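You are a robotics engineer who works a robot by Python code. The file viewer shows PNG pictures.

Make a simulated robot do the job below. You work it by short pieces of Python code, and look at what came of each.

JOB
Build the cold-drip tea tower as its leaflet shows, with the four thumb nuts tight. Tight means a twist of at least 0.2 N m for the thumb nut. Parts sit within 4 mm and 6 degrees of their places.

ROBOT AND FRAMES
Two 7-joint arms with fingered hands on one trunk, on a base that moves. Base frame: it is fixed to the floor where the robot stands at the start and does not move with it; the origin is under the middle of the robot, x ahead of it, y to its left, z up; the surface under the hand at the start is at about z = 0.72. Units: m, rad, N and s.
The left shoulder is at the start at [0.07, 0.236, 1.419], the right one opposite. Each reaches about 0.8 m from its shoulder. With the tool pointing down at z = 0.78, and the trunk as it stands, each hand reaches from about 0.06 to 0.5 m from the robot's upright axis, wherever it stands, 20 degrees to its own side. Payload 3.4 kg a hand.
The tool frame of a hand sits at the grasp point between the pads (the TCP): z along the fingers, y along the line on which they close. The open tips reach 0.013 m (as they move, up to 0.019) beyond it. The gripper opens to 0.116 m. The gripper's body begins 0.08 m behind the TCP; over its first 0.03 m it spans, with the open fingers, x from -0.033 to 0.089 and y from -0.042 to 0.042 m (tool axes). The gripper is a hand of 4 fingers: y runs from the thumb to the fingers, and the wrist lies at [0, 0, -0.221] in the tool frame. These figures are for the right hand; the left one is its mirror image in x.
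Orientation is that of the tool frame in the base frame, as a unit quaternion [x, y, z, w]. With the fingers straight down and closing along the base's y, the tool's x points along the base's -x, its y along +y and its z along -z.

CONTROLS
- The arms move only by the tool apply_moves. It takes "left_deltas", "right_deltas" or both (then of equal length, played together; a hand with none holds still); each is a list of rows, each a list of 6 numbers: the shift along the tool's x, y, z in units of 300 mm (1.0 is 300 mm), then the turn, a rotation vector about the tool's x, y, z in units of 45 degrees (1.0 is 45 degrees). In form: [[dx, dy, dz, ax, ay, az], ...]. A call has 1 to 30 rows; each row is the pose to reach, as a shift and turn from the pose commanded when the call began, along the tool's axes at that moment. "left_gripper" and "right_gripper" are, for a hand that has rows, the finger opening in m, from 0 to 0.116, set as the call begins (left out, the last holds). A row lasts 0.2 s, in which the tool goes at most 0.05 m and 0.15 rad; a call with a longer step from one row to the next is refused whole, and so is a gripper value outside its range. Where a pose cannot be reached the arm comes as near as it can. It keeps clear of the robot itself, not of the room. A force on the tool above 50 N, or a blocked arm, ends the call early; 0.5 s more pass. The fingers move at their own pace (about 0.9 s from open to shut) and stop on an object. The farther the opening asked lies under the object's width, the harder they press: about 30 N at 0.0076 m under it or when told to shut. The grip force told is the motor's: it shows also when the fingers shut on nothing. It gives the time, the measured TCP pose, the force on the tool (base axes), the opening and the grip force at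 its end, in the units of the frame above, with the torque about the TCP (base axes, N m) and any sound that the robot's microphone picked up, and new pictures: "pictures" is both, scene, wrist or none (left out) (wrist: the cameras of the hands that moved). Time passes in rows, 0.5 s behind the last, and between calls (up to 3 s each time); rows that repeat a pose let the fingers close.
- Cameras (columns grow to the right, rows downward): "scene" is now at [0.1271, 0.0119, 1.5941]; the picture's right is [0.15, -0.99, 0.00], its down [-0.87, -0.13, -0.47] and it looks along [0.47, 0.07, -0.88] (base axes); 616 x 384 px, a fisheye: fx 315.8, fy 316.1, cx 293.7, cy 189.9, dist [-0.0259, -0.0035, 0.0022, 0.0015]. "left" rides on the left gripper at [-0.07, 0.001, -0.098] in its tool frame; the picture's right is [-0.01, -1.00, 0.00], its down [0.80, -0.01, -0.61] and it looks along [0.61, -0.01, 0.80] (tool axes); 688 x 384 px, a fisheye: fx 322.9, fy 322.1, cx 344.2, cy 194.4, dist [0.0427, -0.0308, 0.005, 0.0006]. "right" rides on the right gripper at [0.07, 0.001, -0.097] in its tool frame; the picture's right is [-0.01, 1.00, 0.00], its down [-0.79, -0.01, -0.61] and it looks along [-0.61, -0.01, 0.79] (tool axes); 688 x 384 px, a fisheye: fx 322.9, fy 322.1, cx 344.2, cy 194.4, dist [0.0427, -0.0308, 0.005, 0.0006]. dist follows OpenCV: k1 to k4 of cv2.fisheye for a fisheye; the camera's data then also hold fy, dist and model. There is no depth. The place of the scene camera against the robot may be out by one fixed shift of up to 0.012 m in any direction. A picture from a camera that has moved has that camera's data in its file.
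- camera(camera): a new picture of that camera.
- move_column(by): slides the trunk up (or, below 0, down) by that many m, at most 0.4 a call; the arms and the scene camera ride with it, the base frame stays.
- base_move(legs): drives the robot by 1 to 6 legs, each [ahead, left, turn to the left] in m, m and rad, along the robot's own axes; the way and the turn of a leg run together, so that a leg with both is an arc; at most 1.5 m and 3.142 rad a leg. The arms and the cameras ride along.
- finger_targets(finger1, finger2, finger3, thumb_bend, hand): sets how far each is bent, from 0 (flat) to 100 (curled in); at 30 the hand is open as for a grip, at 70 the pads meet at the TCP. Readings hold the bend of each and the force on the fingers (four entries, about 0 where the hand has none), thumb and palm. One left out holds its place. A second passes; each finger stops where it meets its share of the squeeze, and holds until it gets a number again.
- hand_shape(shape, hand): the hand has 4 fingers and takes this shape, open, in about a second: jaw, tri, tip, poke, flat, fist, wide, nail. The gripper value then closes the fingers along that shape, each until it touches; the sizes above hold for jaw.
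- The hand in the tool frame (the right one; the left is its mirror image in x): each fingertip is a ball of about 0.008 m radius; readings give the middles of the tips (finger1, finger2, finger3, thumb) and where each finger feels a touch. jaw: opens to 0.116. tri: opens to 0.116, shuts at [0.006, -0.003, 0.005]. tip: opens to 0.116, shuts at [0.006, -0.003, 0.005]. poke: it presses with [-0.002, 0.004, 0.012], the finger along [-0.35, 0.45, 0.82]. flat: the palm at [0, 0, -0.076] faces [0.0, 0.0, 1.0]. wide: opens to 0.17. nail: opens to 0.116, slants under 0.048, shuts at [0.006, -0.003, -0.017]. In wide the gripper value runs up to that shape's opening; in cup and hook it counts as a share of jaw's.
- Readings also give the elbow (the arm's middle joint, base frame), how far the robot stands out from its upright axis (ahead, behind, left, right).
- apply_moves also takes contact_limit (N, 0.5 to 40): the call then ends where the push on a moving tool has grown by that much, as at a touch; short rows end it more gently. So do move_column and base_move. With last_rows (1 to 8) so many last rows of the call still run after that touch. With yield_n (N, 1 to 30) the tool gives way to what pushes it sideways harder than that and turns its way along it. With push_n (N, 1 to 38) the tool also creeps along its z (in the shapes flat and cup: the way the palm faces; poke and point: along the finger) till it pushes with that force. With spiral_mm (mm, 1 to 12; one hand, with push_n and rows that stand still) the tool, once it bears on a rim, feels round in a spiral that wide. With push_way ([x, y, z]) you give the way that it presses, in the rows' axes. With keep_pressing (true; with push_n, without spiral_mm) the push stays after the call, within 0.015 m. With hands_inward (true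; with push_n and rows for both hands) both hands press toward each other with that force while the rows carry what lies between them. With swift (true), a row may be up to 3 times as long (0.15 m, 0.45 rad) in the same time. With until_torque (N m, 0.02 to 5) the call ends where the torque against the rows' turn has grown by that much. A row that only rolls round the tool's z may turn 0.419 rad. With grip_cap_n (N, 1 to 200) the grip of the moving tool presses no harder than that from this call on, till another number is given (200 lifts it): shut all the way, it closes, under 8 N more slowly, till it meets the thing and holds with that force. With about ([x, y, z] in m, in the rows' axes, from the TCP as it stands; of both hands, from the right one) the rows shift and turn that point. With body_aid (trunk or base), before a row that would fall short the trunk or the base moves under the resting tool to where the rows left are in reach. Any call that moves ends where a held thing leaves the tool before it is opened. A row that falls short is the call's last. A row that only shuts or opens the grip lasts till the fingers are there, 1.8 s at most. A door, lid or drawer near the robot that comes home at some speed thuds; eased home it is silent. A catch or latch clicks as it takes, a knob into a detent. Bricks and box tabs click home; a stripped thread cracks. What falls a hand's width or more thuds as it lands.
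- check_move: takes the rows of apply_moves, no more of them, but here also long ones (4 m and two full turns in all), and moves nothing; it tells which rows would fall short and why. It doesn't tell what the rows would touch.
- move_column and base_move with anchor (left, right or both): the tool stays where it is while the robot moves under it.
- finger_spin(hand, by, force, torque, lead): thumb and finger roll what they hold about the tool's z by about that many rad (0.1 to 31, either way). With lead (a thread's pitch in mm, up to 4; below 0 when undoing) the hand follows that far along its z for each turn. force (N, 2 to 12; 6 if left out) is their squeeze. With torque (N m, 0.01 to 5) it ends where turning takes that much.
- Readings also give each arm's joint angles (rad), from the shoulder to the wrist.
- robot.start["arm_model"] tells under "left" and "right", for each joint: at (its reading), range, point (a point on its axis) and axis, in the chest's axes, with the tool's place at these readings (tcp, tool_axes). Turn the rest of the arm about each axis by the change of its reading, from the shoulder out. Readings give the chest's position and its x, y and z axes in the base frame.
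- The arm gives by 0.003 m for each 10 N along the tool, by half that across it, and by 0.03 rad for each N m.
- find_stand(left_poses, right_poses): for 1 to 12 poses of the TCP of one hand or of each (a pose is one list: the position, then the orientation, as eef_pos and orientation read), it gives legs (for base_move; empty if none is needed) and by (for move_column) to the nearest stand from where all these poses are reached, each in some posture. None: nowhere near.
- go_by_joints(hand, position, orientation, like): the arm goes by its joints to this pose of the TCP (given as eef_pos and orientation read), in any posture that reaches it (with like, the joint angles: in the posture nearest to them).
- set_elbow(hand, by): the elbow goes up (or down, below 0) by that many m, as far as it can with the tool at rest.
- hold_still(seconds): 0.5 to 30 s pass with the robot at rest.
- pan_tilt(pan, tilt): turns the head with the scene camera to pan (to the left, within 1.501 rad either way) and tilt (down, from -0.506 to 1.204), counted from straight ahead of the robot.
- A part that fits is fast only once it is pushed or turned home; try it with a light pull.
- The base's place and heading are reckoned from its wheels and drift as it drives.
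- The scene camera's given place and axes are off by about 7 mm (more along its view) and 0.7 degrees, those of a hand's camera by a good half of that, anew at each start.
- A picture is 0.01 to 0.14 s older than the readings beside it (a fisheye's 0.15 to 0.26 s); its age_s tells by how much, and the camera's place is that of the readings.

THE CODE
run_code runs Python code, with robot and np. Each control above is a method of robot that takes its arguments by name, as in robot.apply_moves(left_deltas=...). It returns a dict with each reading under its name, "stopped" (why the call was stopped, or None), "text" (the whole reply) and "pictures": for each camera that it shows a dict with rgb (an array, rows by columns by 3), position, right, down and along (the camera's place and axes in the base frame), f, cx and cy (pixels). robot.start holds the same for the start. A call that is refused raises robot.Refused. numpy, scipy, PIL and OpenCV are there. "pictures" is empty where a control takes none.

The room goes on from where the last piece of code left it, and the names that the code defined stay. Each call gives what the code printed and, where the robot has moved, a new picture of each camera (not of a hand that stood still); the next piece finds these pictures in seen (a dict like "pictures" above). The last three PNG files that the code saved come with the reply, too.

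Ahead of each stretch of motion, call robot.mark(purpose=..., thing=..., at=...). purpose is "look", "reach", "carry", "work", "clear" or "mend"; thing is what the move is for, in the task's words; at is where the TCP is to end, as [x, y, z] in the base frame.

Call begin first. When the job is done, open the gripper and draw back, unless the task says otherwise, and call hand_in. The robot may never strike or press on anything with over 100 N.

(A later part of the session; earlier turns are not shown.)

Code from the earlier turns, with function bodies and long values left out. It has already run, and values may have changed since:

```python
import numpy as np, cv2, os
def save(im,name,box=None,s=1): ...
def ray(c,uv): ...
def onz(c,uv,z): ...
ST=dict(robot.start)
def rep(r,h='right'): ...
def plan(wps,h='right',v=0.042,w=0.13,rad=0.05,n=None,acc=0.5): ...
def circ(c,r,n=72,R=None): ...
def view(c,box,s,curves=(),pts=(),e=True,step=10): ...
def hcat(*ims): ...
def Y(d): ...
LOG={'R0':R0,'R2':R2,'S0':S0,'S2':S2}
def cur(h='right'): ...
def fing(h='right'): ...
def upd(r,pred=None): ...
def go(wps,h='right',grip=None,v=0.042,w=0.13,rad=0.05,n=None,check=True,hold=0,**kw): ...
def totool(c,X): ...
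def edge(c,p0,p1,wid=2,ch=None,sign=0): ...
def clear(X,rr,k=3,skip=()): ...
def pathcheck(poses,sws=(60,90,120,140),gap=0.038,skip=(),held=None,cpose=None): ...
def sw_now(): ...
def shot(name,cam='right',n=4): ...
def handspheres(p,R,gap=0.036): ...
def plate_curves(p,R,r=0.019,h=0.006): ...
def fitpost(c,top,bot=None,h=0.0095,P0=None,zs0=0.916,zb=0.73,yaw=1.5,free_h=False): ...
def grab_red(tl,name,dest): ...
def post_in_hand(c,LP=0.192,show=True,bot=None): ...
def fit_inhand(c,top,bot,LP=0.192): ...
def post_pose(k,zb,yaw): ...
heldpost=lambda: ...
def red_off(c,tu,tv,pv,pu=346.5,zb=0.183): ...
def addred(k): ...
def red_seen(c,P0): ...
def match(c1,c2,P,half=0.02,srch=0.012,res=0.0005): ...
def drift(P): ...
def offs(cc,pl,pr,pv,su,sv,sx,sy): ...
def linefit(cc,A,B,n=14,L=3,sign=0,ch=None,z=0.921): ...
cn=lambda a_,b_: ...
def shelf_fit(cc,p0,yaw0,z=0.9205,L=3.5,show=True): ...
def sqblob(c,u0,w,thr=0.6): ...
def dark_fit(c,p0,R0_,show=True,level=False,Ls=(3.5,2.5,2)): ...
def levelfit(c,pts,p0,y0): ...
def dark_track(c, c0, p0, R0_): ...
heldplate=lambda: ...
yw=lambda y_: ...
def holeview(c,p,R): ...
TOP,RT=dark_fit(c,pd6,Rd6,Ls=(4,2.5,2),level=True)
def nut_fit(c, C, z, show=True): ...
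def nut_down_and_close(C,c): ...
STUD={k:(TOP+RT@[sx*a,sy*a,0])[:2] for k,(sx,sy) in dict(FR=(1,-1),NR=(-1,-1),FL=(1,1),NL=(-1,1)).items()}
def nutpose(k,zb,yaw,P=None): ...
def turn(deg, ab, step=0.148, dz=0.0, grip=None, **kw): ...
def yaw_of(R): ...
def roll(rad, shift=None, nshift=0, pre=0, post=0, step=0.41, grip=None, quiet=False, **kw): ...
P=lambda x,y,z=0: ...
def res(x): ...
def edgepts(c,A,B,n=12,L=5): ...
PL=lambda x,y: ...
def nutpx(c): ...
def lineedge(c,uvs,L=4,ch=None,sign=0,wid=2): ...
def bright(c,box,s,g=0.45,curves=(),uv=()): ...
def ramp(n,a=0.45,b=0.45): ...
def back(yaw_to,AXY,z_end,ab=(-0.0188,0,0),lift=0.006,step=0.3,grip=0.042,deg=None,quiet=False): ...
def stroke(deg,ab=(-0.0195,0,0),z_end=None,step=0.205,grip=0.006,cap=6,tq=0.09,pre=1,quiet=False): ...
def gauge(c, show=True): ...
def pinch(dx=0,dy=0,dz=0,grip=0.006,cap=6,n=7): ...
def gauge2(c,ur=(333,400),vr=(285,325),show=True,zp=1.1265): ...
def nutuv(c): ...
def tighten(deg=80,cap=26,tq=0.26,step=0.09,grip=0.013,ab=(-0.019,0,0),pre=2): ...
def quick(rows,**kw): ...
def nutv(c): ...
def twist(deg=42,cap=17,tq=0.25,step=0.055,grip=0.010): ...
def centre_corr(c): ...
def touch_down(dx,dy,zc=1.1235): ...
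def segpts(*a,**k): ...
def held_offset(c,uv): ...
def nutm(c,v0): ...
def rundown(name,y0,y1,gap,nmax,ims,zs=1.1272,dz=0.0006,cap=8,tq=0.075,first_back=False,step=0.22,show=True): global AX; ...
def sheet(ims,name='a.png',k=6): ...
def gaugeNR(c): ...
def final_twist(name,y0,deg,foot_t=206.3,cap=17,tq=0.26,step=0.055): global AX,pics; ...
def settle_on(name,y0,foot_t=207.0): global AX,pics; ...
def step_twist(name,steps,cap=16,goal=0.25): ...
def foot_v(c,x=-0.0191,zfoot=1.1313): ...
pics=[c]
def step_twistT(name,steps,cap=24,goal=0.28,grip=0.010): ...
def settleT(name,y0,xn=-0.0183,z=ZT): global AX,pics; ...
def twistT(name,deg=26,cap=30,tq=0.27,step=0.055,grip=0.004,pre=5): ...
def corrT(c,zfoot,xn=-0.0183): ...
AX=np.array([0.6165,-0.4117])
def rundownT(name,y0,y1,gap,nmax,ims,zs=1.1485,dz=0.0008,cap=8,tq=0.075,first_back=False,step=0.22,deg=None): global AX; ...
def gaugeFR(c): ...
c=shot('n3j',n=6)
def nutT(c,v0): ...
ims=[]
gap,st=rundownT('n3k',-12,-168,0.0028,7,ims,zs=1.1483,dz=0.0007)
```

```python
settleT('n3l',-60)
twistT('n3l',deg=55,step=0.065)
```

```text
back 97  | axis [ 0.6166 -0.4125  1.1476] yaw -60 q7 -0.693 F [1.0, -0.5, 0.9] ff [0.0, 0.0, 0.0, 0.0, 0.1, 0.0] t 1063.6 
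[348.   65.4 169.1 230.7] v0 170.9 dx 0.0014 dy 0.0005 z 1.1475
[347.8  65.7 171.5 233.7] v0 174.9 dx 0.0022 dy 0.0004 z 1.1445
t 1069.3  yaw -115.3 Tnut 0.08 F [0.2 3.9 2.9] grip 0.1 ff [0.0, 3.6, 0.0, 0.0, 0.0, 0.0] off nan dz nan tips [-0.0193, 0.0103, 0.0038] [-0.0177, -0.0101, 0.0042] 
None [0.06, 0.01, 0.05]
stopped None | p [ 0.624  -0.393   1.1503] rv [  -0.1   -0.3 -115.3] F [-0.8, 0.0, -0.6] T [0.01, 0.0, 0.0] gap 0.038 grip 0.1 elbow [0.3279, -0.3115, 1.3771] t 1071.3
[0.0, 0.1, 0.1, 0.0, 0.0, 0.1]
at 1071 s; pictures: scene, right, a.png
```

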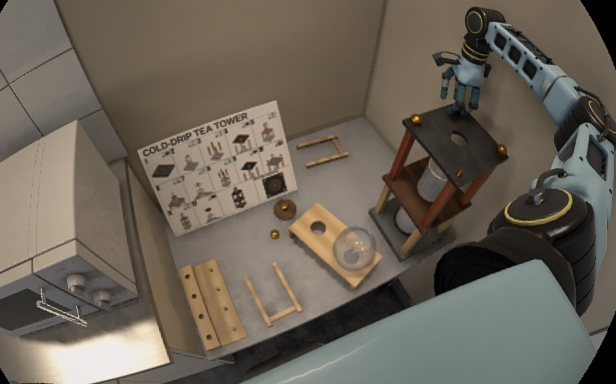

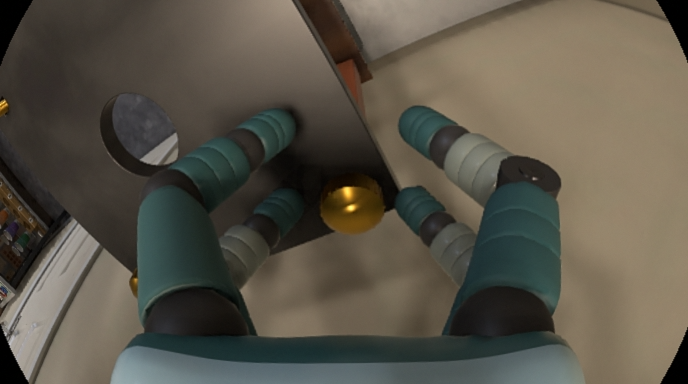

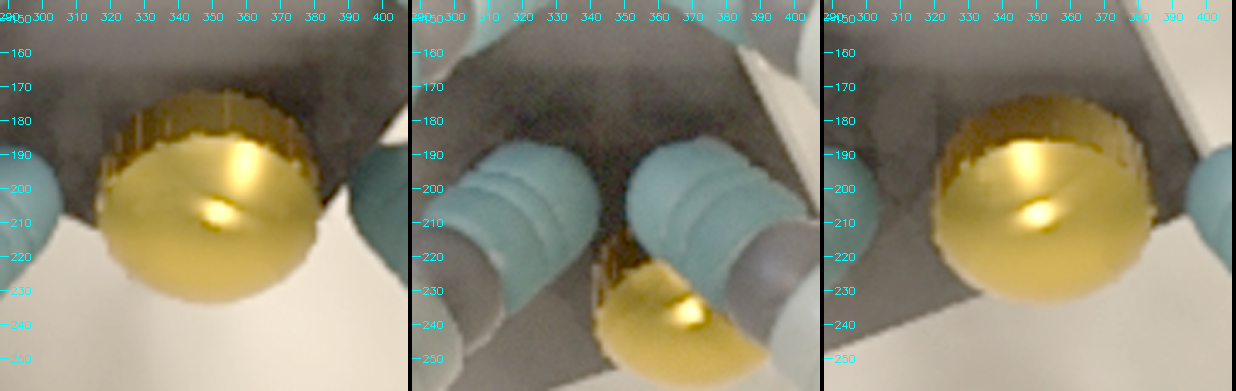

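```python
def settleT(name,y0,foot_t=174.3,doback=True):
    global pics,AX
    if doback: r=back(y0,AX,1.1485,ab=(-0.019,0,0),lift=0.001,step=0.2,grip=0.036)
    c=shot(name+'a',n=5); p,R=cur(); v0=foot_v(c,-0.0183)[1]; m=nutT(c,v0)
    dx=(v0-(m[2]+m[3]-62.6)/2)/1.75*0.001; dy=(m[0]-346.8)*0.00041; print(np.round(m,1),'v0 %.1f dx %.4f dy %.4f z %.4f'%(v0,dx,dy,p[2]))
    assert abs(dx)<0.0045 and abs(dy)<0.0045 and abs(m[3]-m[2]-62.6)<3
    touch_down(dx,dy,zc=1.1435)
    c=shot(name+'b',n=5); m=nutT(c,174); pics=[c]; p,R=cur()
    dx=(foot_t-(m[2]+m[3]-62.6)/2)/1.75*0.001; dy=(m[0]-346.8)*0.00041; print(np.round(m,1),'dx %.4f dy %.4f z %.4f'%(dx,dy,p[2]))
    AX=(p+R@np.array([-0.019+dx,dy,0]))[:2]
    return dx,dy
p,R=cur(); AX=np.array([0.6165,-0.4115])
robot.mark(purpose='work',thing='thumb nut',at=[0.607,-0.395,1.146])
dx,dy=settleT('n3m',-62)
save(view(pics[0],(280,140,420,260),4.5,[],e=False),'a.png')
```

```text
back 53  | axis [ 0.6154 -0.4111  1.1477] yaw -62 q7 -0.644 F [-0.3, -0.4, -0.4] ff [0.1, 0.0, 0.0, 0.0, 0.0, 0.0] t 1074.0 
[347.7  65.6 175.2 236.6] v0 170.8 dx -0.0022 dy 0.0004 z 1.1476
stopped stopped in row 5 (right hand): the force on the tool changed by as much as was asked; the commanded pose now lies on the row's line, as far along as the tool got | p [ 0.6085 -0.3965  1.1458] rv [  0.   -0.2 -62.2] F [-0.3, 0.0, 0.6] T [0.02, -0.04, 0.01] gap 0.0365 grip 0.0 elbow [0.3111, -0.3186, 1.3939] t 1075.8
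[0.5, 0.0, 0.1, 0.0, 0.0, 0.0]
[347.   67.1 172.  235.3] dx 0.0011 dy 0.0001 z 1.1458
at 1076 s; pictures: scene, right, a.png
```

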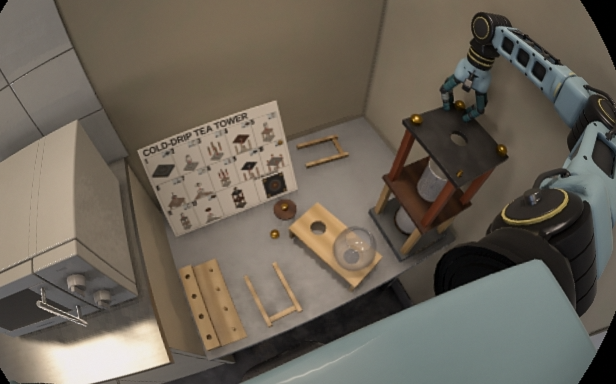

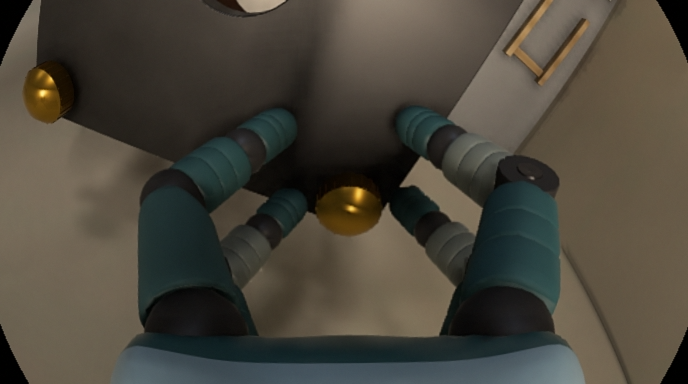

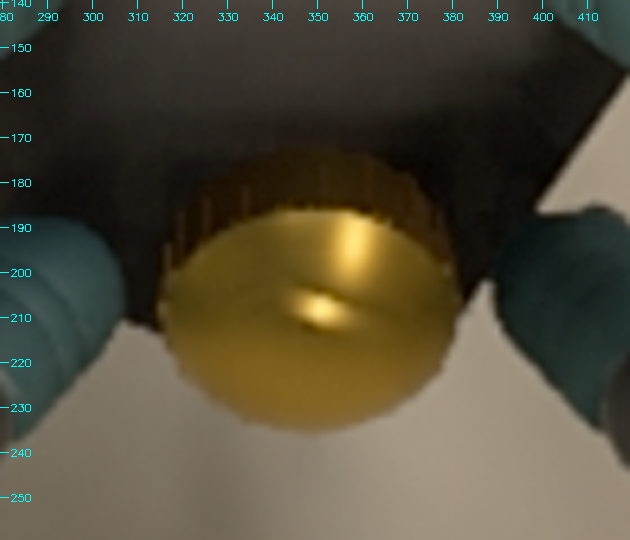

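```python
r=upd(robot.apply_moves(right_deltas=[[0.0006/0.3,0.0001/0.3,-0.0004/0.3,0,0,0]])); rep(r)
c=shot('n3n',n=4); m=nutT(c,173); print(m); pics=[c]
assert abs((m[2]+m[3]-62.6)/2-173)<1.8
twistT('n3n',deg=36,step=0.06)
```

```text
stopped None | p [ 0.6083 -0.3964  1.1458] rv [ -0.   -0.2 -62.2] F [0.2, 0.2, 0.8] T [0.01, -0.03, 0.06] gap 0.0365 grip 0.0 elbow [0.3111, -0.3186, 1.3939] t 1076.0
[347.125  67.05  171.75  235.   ]
t 1081.4  yaw -98.4 Tnut 0.26 F [-0.7 -2.4  1.8] grip 29.9 ff [0.1, 26.8, 28.3, 0.0, 0.1, 0.0] off 0.0017 dz 0.0004 tips [-0.0194, 0.0162, 0.0038] [-0.0189, -0.0179, 0.0034] 
None [0.01, 0.01, 0.25]
stopped None | p [ 0.6214 -0.3934  1.1467] rv [ -0.2  -0.1 -98.9] F [-0.1, -0.2, -0.2] T [0.0, 0.01, 0.0] gap 0.0384 grip 0.1 elbow [0.3255, -0.3132, 1.3813] t 1082.6
[0.0, 0.0, 0.0, 0.1, 0.1, 0.0]
at 1083 s; pictures: scene, right, a.png
```

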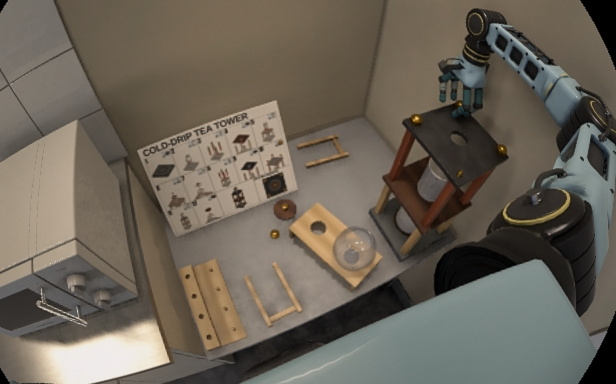

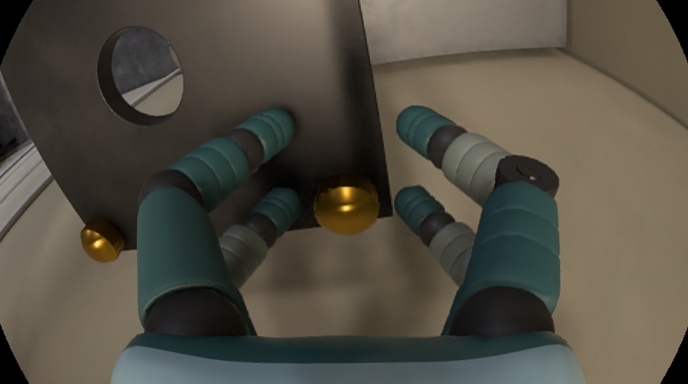

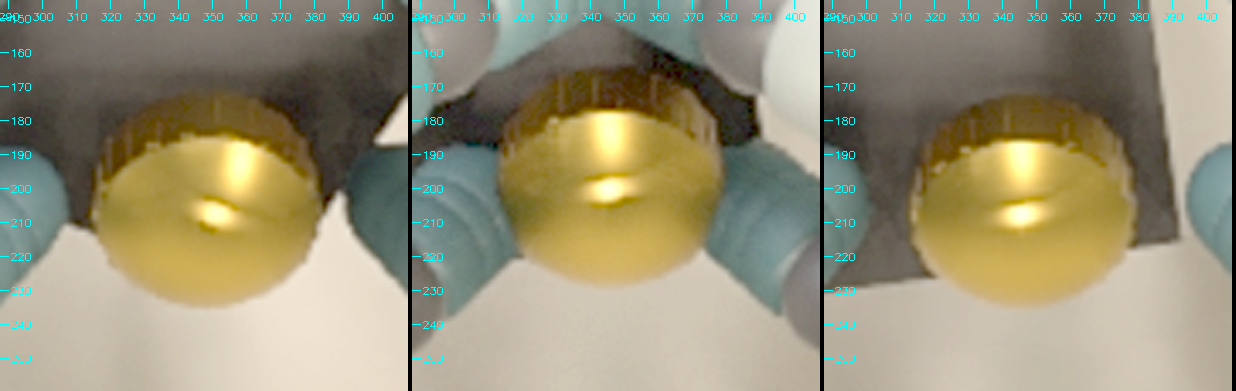

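```python
c=LOG['n3nc']; m=nutT(c,173); print(m,c['tcp'])
r=upd(robot.apply_moves(right_deltas=[[0.0005/0.3,-0.0003/0.3,0.0004/0.3,0,0,0]])); rep(r)
c=shot('n3o',n=4); m=nutT(c,173); print(m); pics=[c]
twistT('n3o',deg=30,step=0.06)
```

```text
[345.9   67.6  172.35 234.85] [ 0.6214 -0.3934  1.1467]
stopped None | p [ 0.6208 -0.3926  1.1469] rv [ -0.2  -0.1 -98.9] F [1.1, 0.2, -0.5] T [-0.03, 0.0, 0.0] gap 0.0381 grip 0.1 elbow [0.3201, -0.3148, 1.3813] t 1083.3
[346.475  67.95  173.15  235.   ]
t 1087.6 stopped in row 14 (right hand): the torque grew by the amoun yaw -126.1 Tnut 0.22 F [-0.5  0.4 -0.1] grip 29.9 ff [0.0, 27.5, 29.0, 0.0, 0.1, 0.1] off 0.0001 dz 0.0005 tips [-0.0191, 0.0174, 0.0037] [-0.019, -0.0166, 0.0041] 
stopped in row 14 (right hand): the torque grew by the amount asked; the commanded pose is now the measured one [0.01, 0.01, 0.21]
stopped None | p [ 0.6288 -0.3963  1.1481] rv [  -0.1    0.2 -126.5] F [0.0, -0.2, -0.1] T [0.03, -0.02, -0.02] gap 0.0386 grip 0.0 elbow [0.3339, -0.3097, 1.3693] t 1088.9
[0.0, 0.0, 0.0, 0.0, 0.0, 0.1]
at 1089 s; pictures: scene, right, a.png
```

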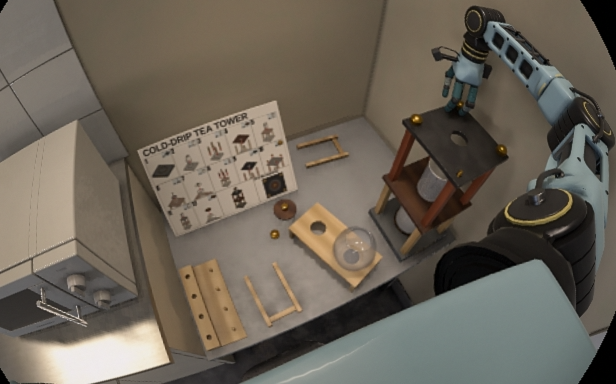

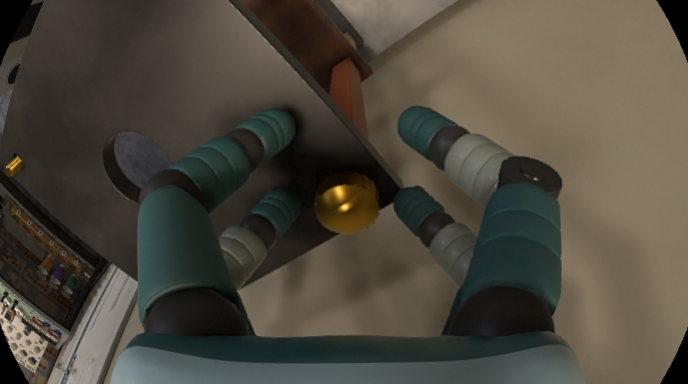

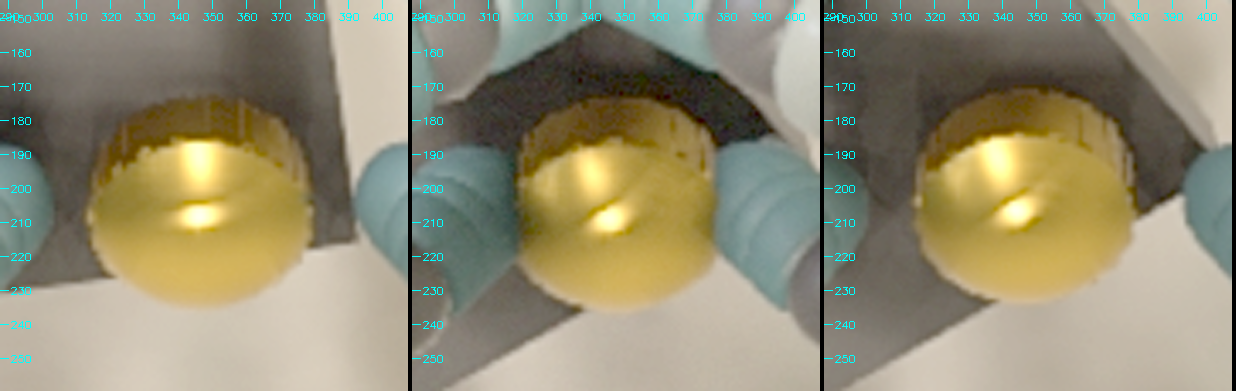

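```python
p,R=cur(); AX=np.array([0.6145,-0.2618]); R2=Y(-108); tg=np.r_[AX,1.1495]-R2@np.array([-0.019,0,0])
robot.mark(purpose='reach',thing='thumb nut',at=[float(v) for v in tg])
r=go([(p+[0,0,0.034],R),(tg+[0,0,0.032],R2),(tg+[0,0,0.018],R2)],grip=0.037,v=0.03,rad=0.018)
c=shot('n1x',n=4); v0=foot_v(c,-0.0183)[1]; m=nutT(c,v0-2); print(m,v0)
X=onz(c,np.array([[m[0],m[2]]]),1.1313)[0]; tl=totool(c,X)[0]-[0.0134,0,0]; print(tl)
save(view(c,(280,110,420,240),4.5,[],e=False),'a.png')
```

```text
stopped None | p [ 0.6201 -0.2428  1.168 ] rv [   0.1   -0.  -108.2] F [0.4, -0.1, -0.5] T [0.01, 0.0, 0.01] gap 0.0377 grip 0.1 elbow [0.3198, -0.3145, 1.3835] t 1091.3
[347.6     60.4    149.6787 205.2787] 147.7287051577895
[-0.0194  0.0005  0.0367]
at 1091 s; pictures: scene, right, a.png
```

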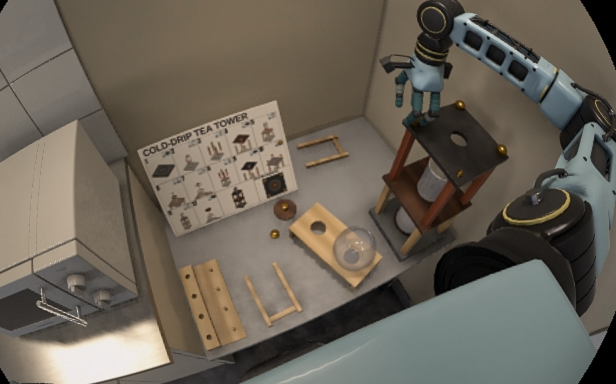

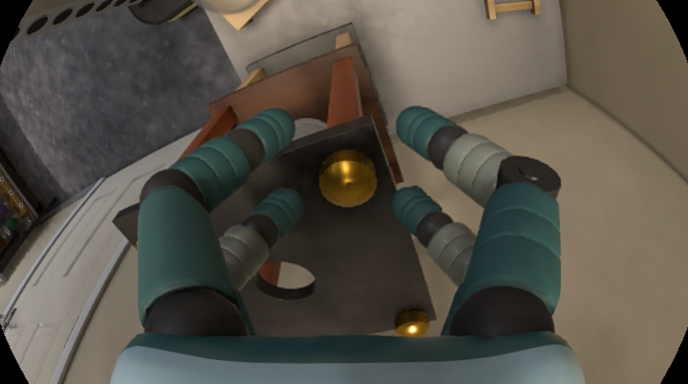

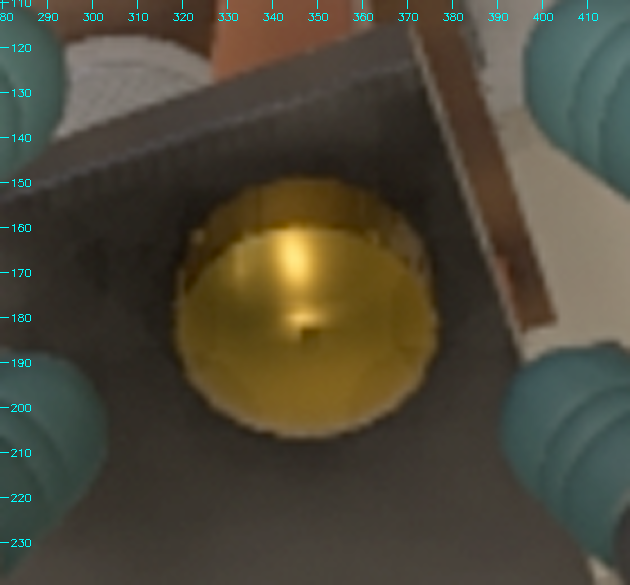

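```python
p,R=cur(); dx,dy=tl[0]+0.0186,tl[1]-0.0002; H=p[2]-1.1435
ds=[0.005,0.010,0.015,H-0.006,H-0.0045,H-0.0035,H-0.0027,H-0.0018,H-0.0009,H]
r=upd(robot.apply_moves(right_deltas=[[float(dx/0.3),float(dy/0.3),float(d_/0.3),0,0,0] for d_ in ds],contact_limit=1.6)); rep(r); print(ST['right_finger forces'])
c=shot('n1y',n=5); m=nutT(c,174); print(m,foot_v(c,-0.0183)); pics=[c]
save(view(c,(280,140,420,260),4.5,[],e=False),'a.png')
```

```text
stopped None | p [ 0.6205 -0.244   1.1445] rv [   0.3   -0.  -108.3] F [0.5, 0.8, 1.4] T [-0.01, 0.04, -0.01] gap 0.0378 grip 0.0 elbow [0.3219, -0.3142, 1.3818] t 1093.4
[0.0, 0.1, 0.1, 0.0, 0.1, 0.1]
[344.075  68.25  171.7   234.35 ] [346.849  175.0828]
at 1093 s; pictures: scene, right, a.png
```

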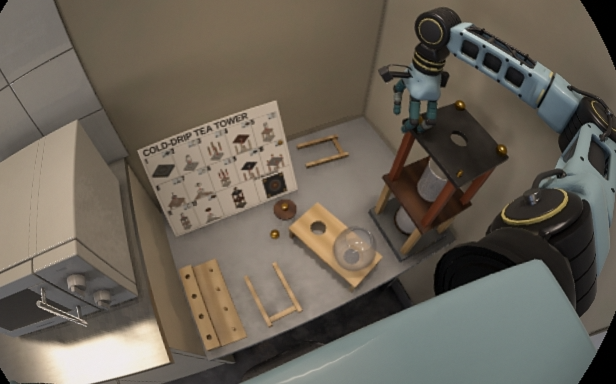

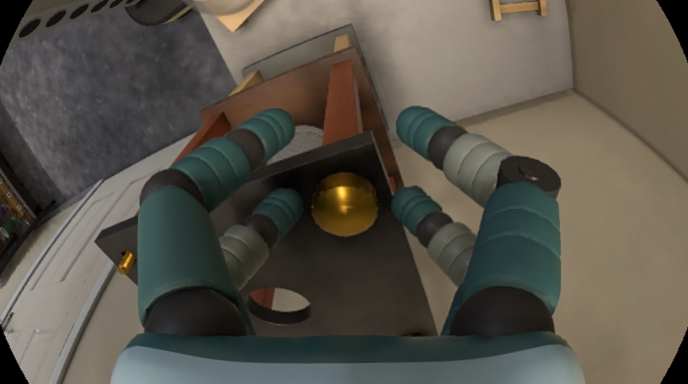

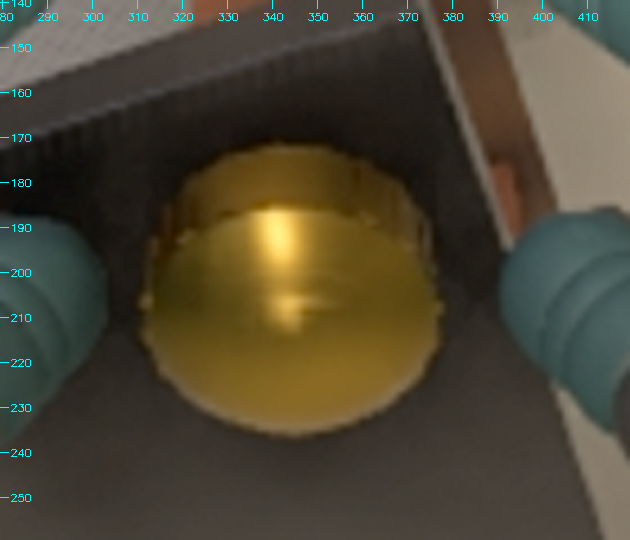

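```python
robot.mark(purpose='work',thing='thumb nut',at=[float(v) for v in cur()[0]])
r=upd(robot.apply_moves(right_deltas=[[0.0014/0.3,-0.0011/0.3,-0.0003/0.3,0,0,0]])); rep(r)
c=shot('n1z',n=4); m=nutT(c,174); print(m); pics=[c]
assert abs((m[2]+m[3]-62.6)/2-173.8)<1.6
twistT('n1z',deg=36,step=0.06,tq=0.28)
```

```text
stopped None | p [ 0.6194 -0.2429  1.1454] rv [   0.2   -0.  -108.2] F [-1.2, -0.4, 2.3] T [-0.02, 0.09, 0.03] gap 0.0378 grip 0.1 elbow [0.3195, -0.313, 1.3805] t 1094.0
[346.45  68.9  174.35 236.85]
t 1096.7 stopped in row 11 (right hand): the torque grew by the amoun yaw -124.1 Tnut 0.24 F [ 0.2  0.2 -1. ] grip 29.8 ff [0.0, 26.8, 27.2, 0.0, 0.0, 0.0] off 0.0011 dz 0.0005 tips [-0.0197, 0.0188, 0.0044] [-0.0193, -0.0159, 0.0027] 
stopped in row 11 (right hand): the torque grew by the amount asked; the commanded pose is now the measured one [0.0, 0.02, 0.24]
stopped None | p [ 0.6248 -0.2449  1.1466] rv [  -0.2    0.1 -124.4] F [-0.2, -0.3, -0.7] T [-0.01, 0.02, 0.0] gap 0.0387 grip 0.1 elbow [0.3281, -0.3125, 1.3758] t 1098.1
[0.0, 0.0, 0.1, 0.0, 0.0, 0.0]
at 1098 s; pictures: scene, right, a.png
```

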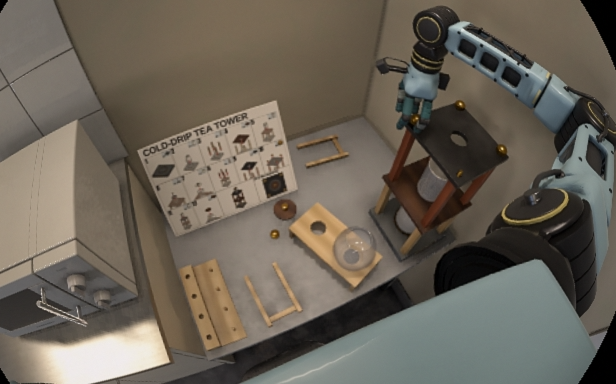

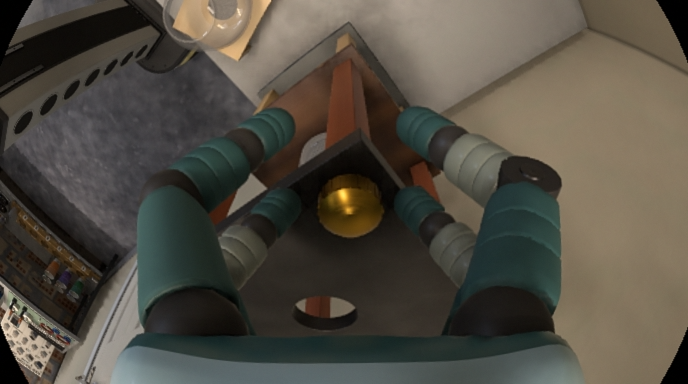

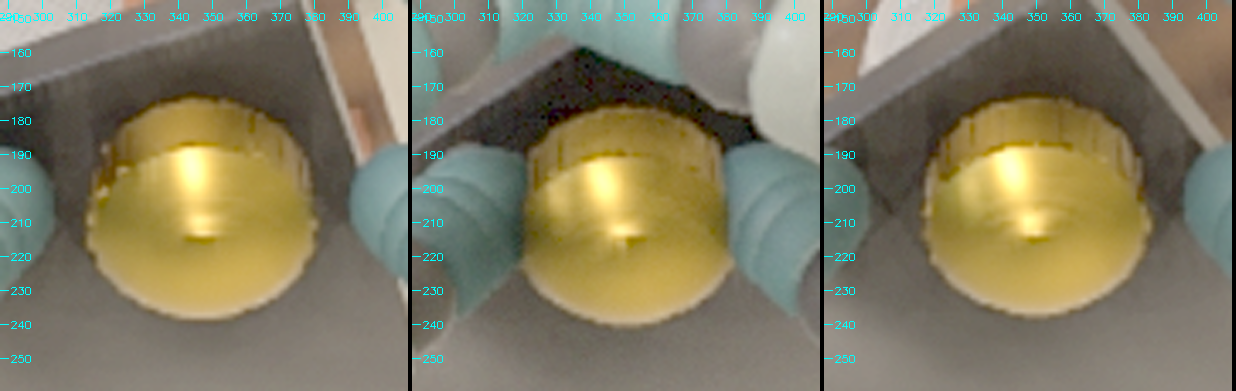

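```python
p,R=cur()
hov=np.r_[0.6815,0.0555+0.018,0.885]
wps=[(p+[0.002,0.005,0.045],R),((0.65,-0.15,1.19),Y(-112)),((0.68,0.02,1.06),Y(-95)),(hov,Y(-90))]
pathcheck(plan(wps,rad=[0.02,0.05,0.05]),sws=(70,90))
robot.mark(purpose='reach',thing='thumb nut',at=[0.6815,0.0735,0.734])
r=go(wps,grip=0.036,rad=[0.02,0.05,0.05])
r=upd(robot.move_column(by=float(1.298-ST['chest position'][2]))); rep(r); print(ST['chest position'])
c=shot('n4a',n=5); C=nut_fit(c,[0.6815,0.0555],0.7295)
save(view(c,(250,60,450,260),4.5,[circ(C,0.0134)],e=False),'a.png')
```

```text
hand: redFL 0.021 top 0.022 rack 0.099 redNL 0.116
 arm 70 redNL 0.092 top 0.093 wall 0.129
 arm 90 wall 0.118 top 0.128 redNL 0.132
 d 0.401..0.523 15 rows every row is in reach
stopped None | p [0.6826 0.0732 0.8858] rv [  0.1  -0.  -90.1] F [0.7, 0.5, 0.4] T [0.02, 0.0, 0.0] gap 0.0364 grip 0.0 elbow [0.4477, -0.1058, 1.2016] t 1102.4
stopped None | p [0.684  0.0733 0.7912] rv [  0.3  -0.1 -90.1] F [0.2, 0.3, -0.5] T [0.02, -0.01, 0.01] gap 0.0364 grip 0.1 elbow [0.4524, -0.1053, 1.1092] t 1104.2
[0.1711, 0.1823, 1.2976]
nut [0.6806 0.0558 0.0134] res 0.0001 tool [-0.0177 -0.0035  0.0616]
at 1104 s; pictures: scene, right, left, a.png
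```

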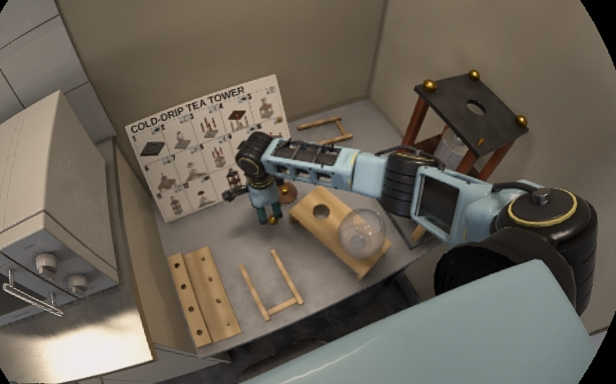

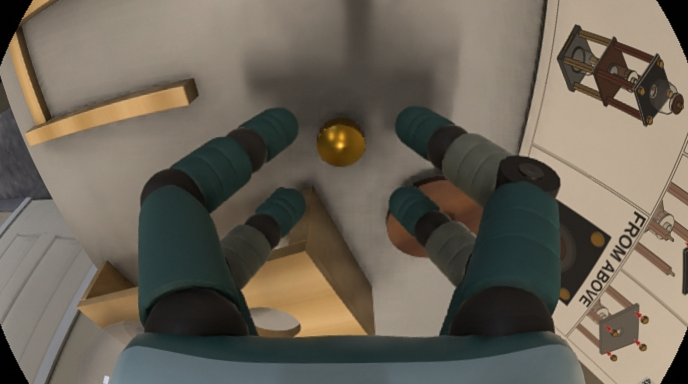

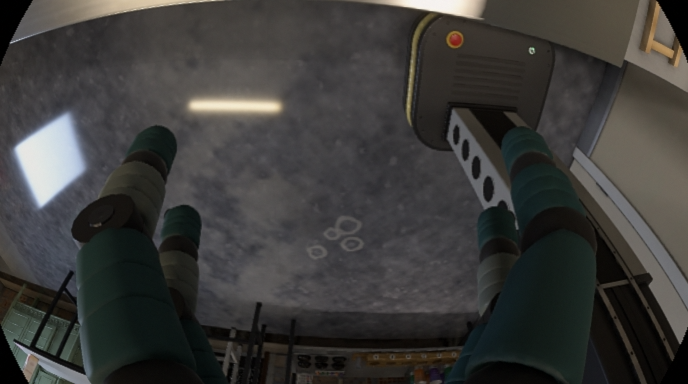

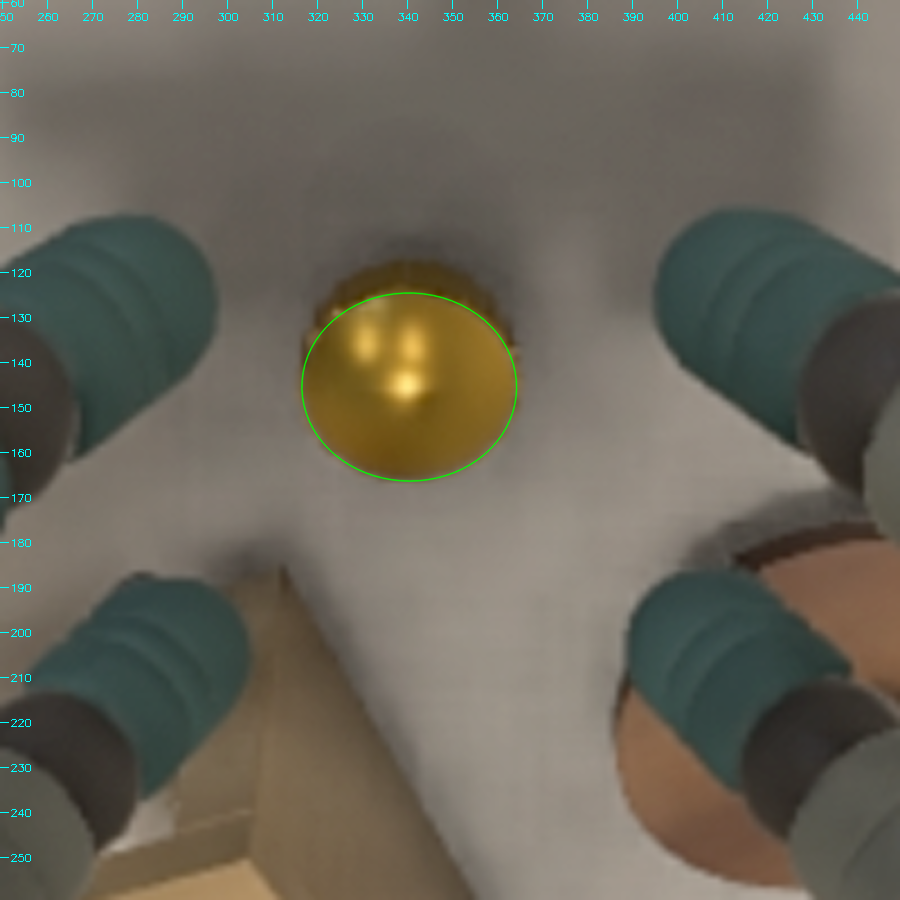

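```python
tl=totool(c,C)[0]; p,R=cur(); d=R@np.array([tl[0]+0.0175,tl[1]+0.0001,0]); tg=np.array([p[0]+d[0],p[1]+d[1],0.733])
print(clear(*handspheres(tg,Y(-90),0.036)),onz(c,np.array([[312,185.]]),0.7195),onz(c,np.array([[297,263.]]),0.776))
r=go([(tg+[0,0,0.006],Y(-90))],v=0.02)
c=shot('n4b',n=4); ZF=0.7186
m,v0,dx,dy=corrT(c,ZF); print(np.round(m,1),v0,dx,dy)
assert abs(dx)<0.004 and abs(dy)<0.003
H=cur()[0][2]-0.7318
rows=[[float(dx/0.3),float(dy/0.3),float(H*f_/0.3),0,0,0] for f_ in (0.25,0.45,0.6,0.72,0.82,0.91,1)]
r=upd(robot.apply_moves(right_deltas=rows,contact_limit=1.8)); rep(r); print(ST['right_finger forces'])
c2=shot('n4c',n=4); print(corrT(c2,ZF))
save(hcat(view(c,(280,140,420,260),4.5,[],e=False),view(c2,(280,140,420,260),4.5,[],e=False)),'a.png')
```

```text
lid 0.016 rack 0.025 leaflet 0.073 [[0.6612 0.0224 0.7195]] [[0.6563 0.0113 0.776 ]]
stopped None | p [0.6803 0.0733 0.7388] rv [ -0.2  -0.1 -89.8] F [-0.5, -0.9, -0.2] T [0.02, 0.03, -0.01] gap 0.0364 grip 0.1 elbow [0.452, -0.0712, 1.1004] t 1105.7
[347.4  62.  163.3 223.9] 165.85932534020577 0.0014857142857142825 0.00023574999999999532
stopped stopped in row 7 (right hand): the force on the tool changed by as much as was asked; the commanded pose now lies on the row's line, as far along as the tool got | p [0.6817 0.0737 0.7342] rv [ -0.3  -0.2 -89.6] F [-0.9, -0.1, 2.0] T [0.01, -0.06, -0.01] gap 0.0364 grip 0.0 elbow [0.4535, -0.0679, 1.0991] t 1107.6
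[0.7, 0.8, 0.0, 0.0, 0.0, 0.0]
(array([346.725 ,  64.35  , 173.5679, 236.5179]), np.float64(171.61792396381648), np.float64(-0.0011142857142857079), np.float64(-3.074999999999534e-05))
at 1108 s; pictures: scene, right, a.png
```

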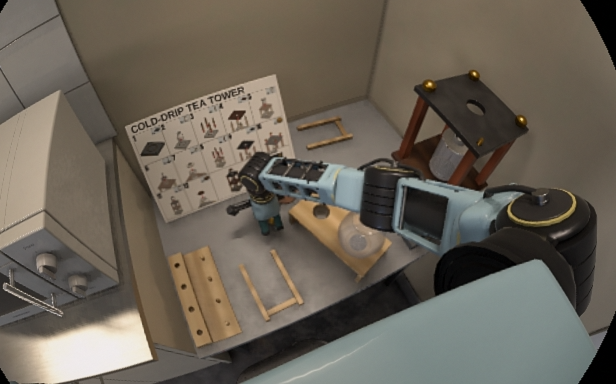

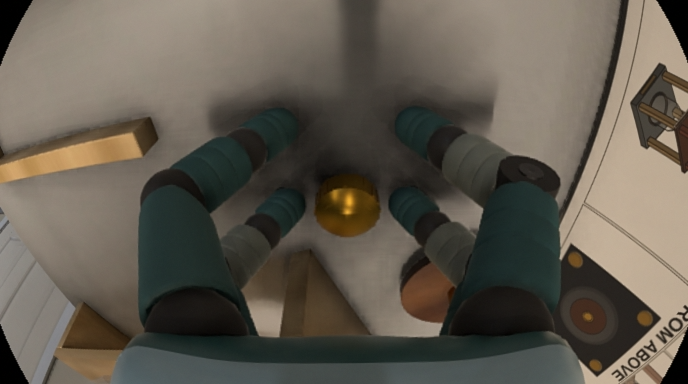

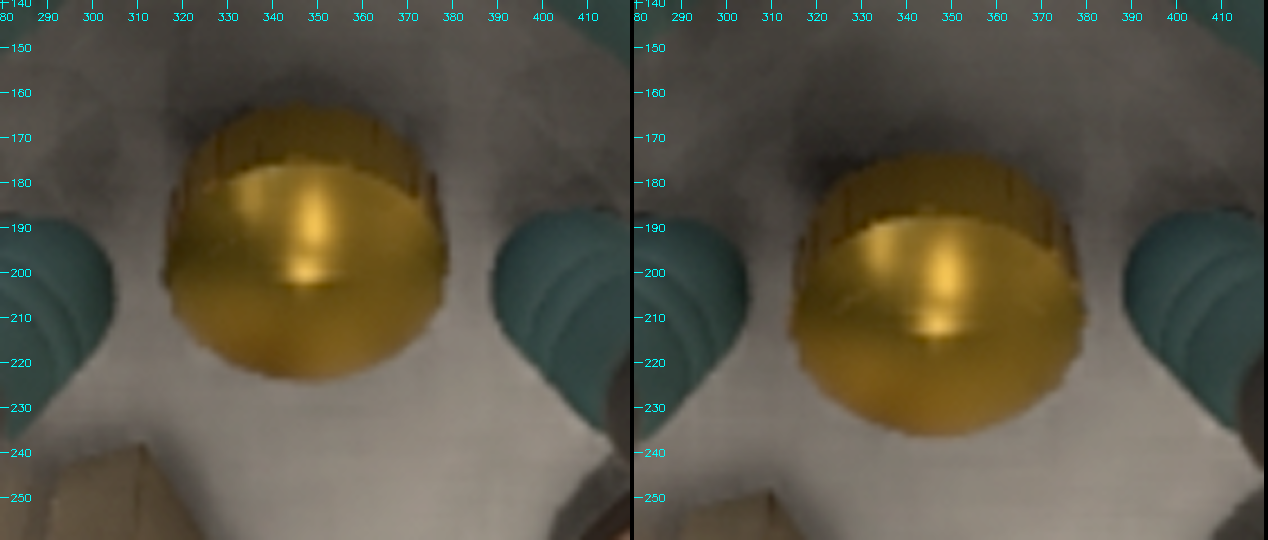

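```python
r=pinch(dx=0.0002,dy=0.0,dz=-0.0002,grip=0.008,cap=6,n=8)
assert min(ST['right_finger forces'][1:3])>3
robot.mark(purpose='carry',thing='thumb nut',at=[0.453,-0.282,1.151])
r=upd(robot.move_column(by=0.122)); rep(r); print(ST['right_finger forces'],ST['chest position'])
c2=shot('n4e',n=3); print(nutT(c2,175))
Rt_=Y(62); pt=np.r_[STUD['NL']+[-0.0005,-0.0003],1.179]-Rt_@np.array([-0.019,0,0])
wps=[((0.67,0.06,1.05),Y(-70)),((0.60,-0.09,1.215),Y(-10)),(pt+[0.01,0.02,0.034],Y(55)),(pt,Rt_)]
pathcheck(plan(wps,rad=[0.06,0.06,0.02],w=0.14),sws=(70,90),gap=0.022)
save(view(c2,(280,130,420,260),4.5,[],e=False),'a.png')
```

```text
pinch p [0.6797 0.0748 0.7338] ff [0.1, 5.4, 4.6, 0.0, 0.0, 0.0] F [0.07, -0.09, 0.27] off 0.0003 dz 0.0013 y 0.0192 t 1114.1
stopped None | p [0.6793 0.0746 0.8552] rv [ -0.4  -0.1 -89.6] F [0.1, -0.3, -0.3] T [-0.01, 0.01, 0.01] gap 0.023 grip 5.4 elbow [0.4489, -0.0684, 1.2218] t 1116.3
[0.1, 4.6, 4.5, 0.0, 0.0, 0.0] [0.1723, 0.1851, 1.419]
[347.325  62.85  172.55  232.3  ]
hand: redNL 0.029 top 0.038 rack 0.086 redNR 0.100
 arm 70 top 0.117 redNL 0.117 wall 0.127
 arm 90 wall 0.115 top 0.149 redNL 0.153
 d 0.294..0.543 24 rows every row is in reach
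at 1117 s; pictures: scene, right, left, a.png
```

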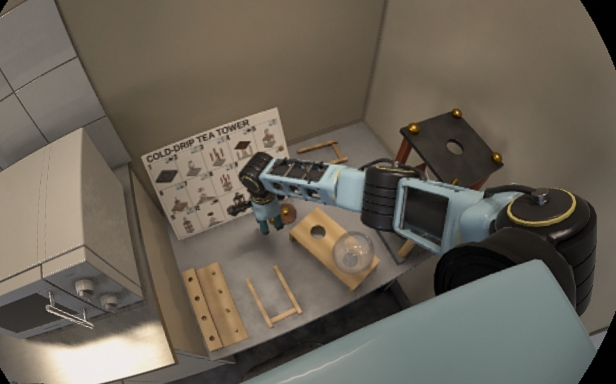

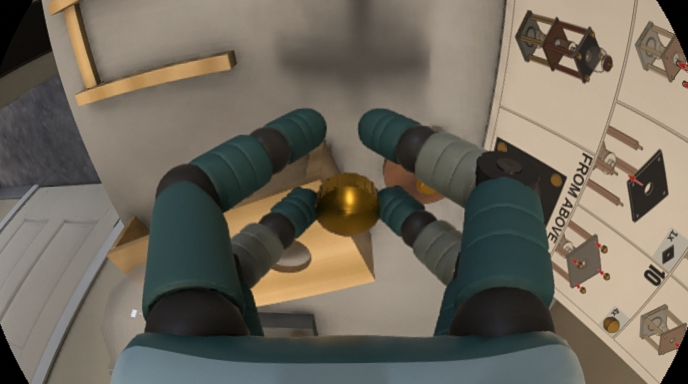

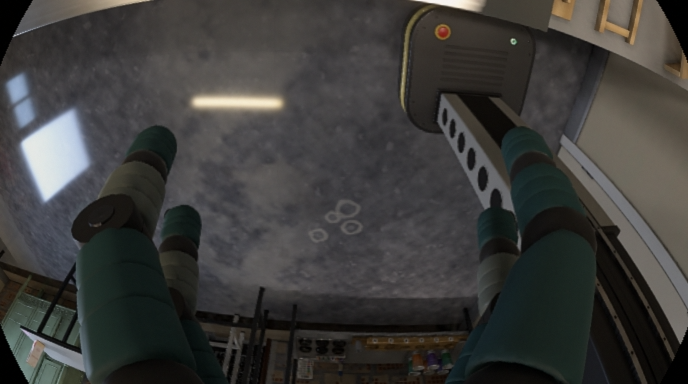

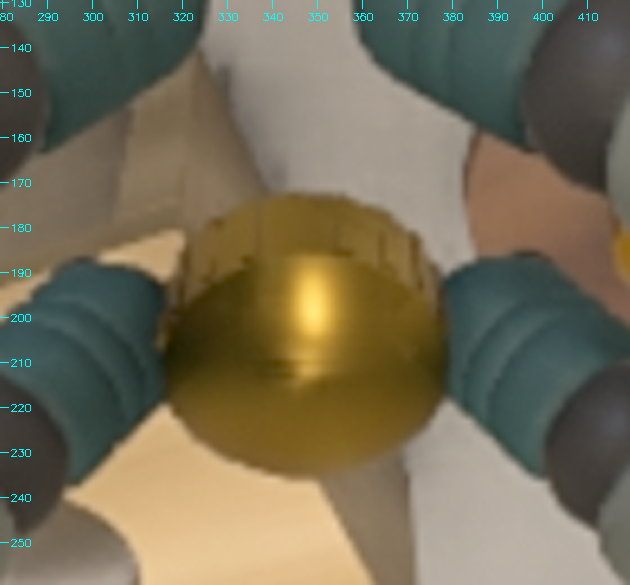

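```python
r=go(wps,rad=[0.06,0.06,0.02],v=0.04,w=0.14); ST['right_touch']=r.get('right_touch'); fing(); sw_now()
c=shot('n4f',n=6); print(nutT(c,174))
save(view(c,(270,110,420,260),5.5,[circ(np.r_[STUD['NL'],1.139],0.004)]+plate_curves(TOP,RT),e=False),'a.png')
```

```text
stopped None | p [ 0.4505 -0.2859  1.1765] rv [ 0.3 -0.2 61.8] F [0.4, -0.7, -0.7] T [-0.01, -0.02, 0.0] gap 0.023 grip 5.7 elbow [0.1658, -0.2831, 1.5154] t 1124.3
{'right_finger_gap': 0.023, 'right_shape': 'tri', 'right_bend': [68.0, 62.0, 63.0, 63.0], 'right_finger forces': [0.0, 4.5, 4.5, 0.1, 0.0, 0.0], 'right_fingertips': [[0.0192, 0.0125, 0.002], [-0.0197, 0.0194, 0.004], [-0.0189, -0.019, 0.004], [0.0193, -0.015, 0.002]], 'right_touch': [None, [-0.0186, 0.013, 0.0037], [-0.0183, -0.013, 0.0044], None]}
swivel 115 d 0.306 arm wall 0.149 redNL 0.221 top 0.232 [0.935, 2.248, -1.285, 2.232, 1.752, -1.157, -2.548]
[347.65  62.4  172.5  235.3 ]
at 1125 s; pictures: scene, right, a.png
```

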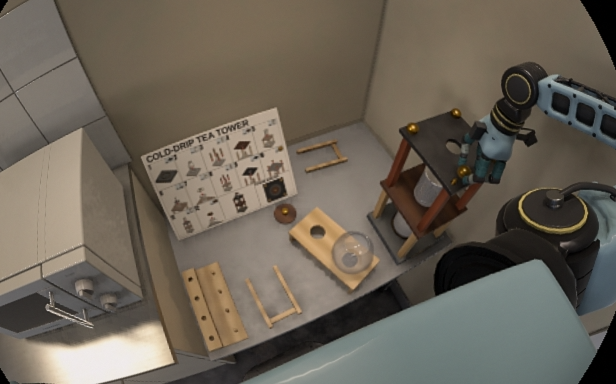

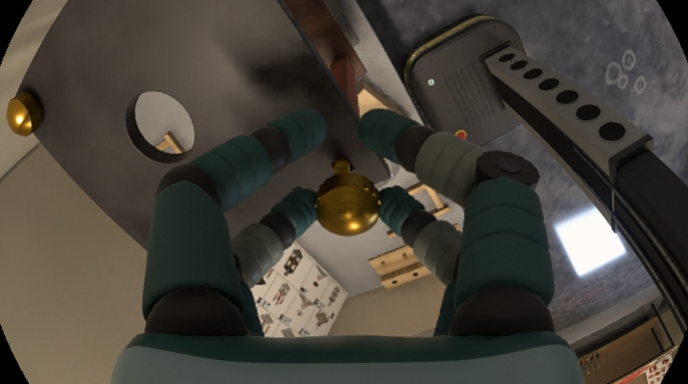

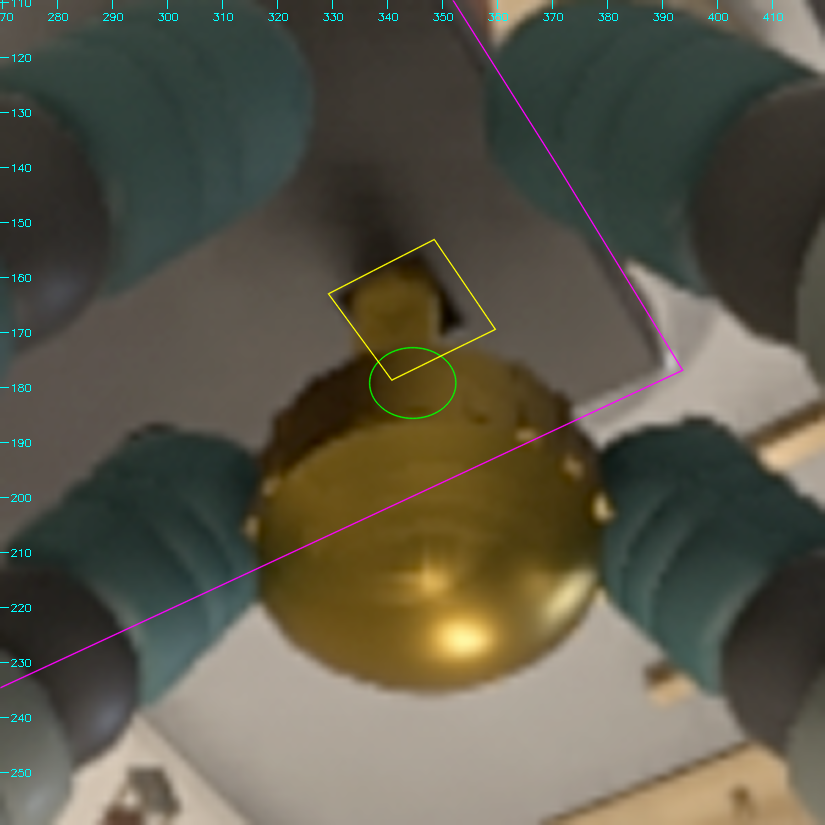

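```python
St=onz(c,np.array([[341.5,178.2]]),1.139)[0]; ts=totool(c,St)[0]
tn=totool(c,onz(c,np.array([[347.6,172.5]]),c['tcp'][2]-0.0143)[0])[0]-[0.0134,0,0]
print(St,ts,tn)
p,R=cur(); d=R@np.array([ts[0]-tn[0]-0.0010,ts[1]-tn[1],0]); print(d)
r=go([((p[0]+d[0],p[1]+d[1],1.1745),Y(62))],v=0.004)
c=shot('n4g',n=6); print(nutT(c,174))
save(view(c,(290,130,400,245),7,[circ(St,0.004)]+plate_curves(TOP,RT),e=False),'a.png')
```

```text
[ 0.464  -0.2667  1.139 ] [-0.0231 -0.0029  0.0376] [-0.0178  0.0003  0.0143]
[0.0058 0.0041 0.    ]
stopped None | p [ 0.4571 -0.2808  1.1747] rv [ 0.   0.1 62.1] F [-0.1, 0.3, -0.5] T [0.04, 0.02, 0.02] gap 0.023 grip 5.9 elbow [0.1725, -0.288, 1.5123] t 1128.9
[347.65  62.5  173.25 235.35]
at 1129 s; pictures: scene, right, a.png
```

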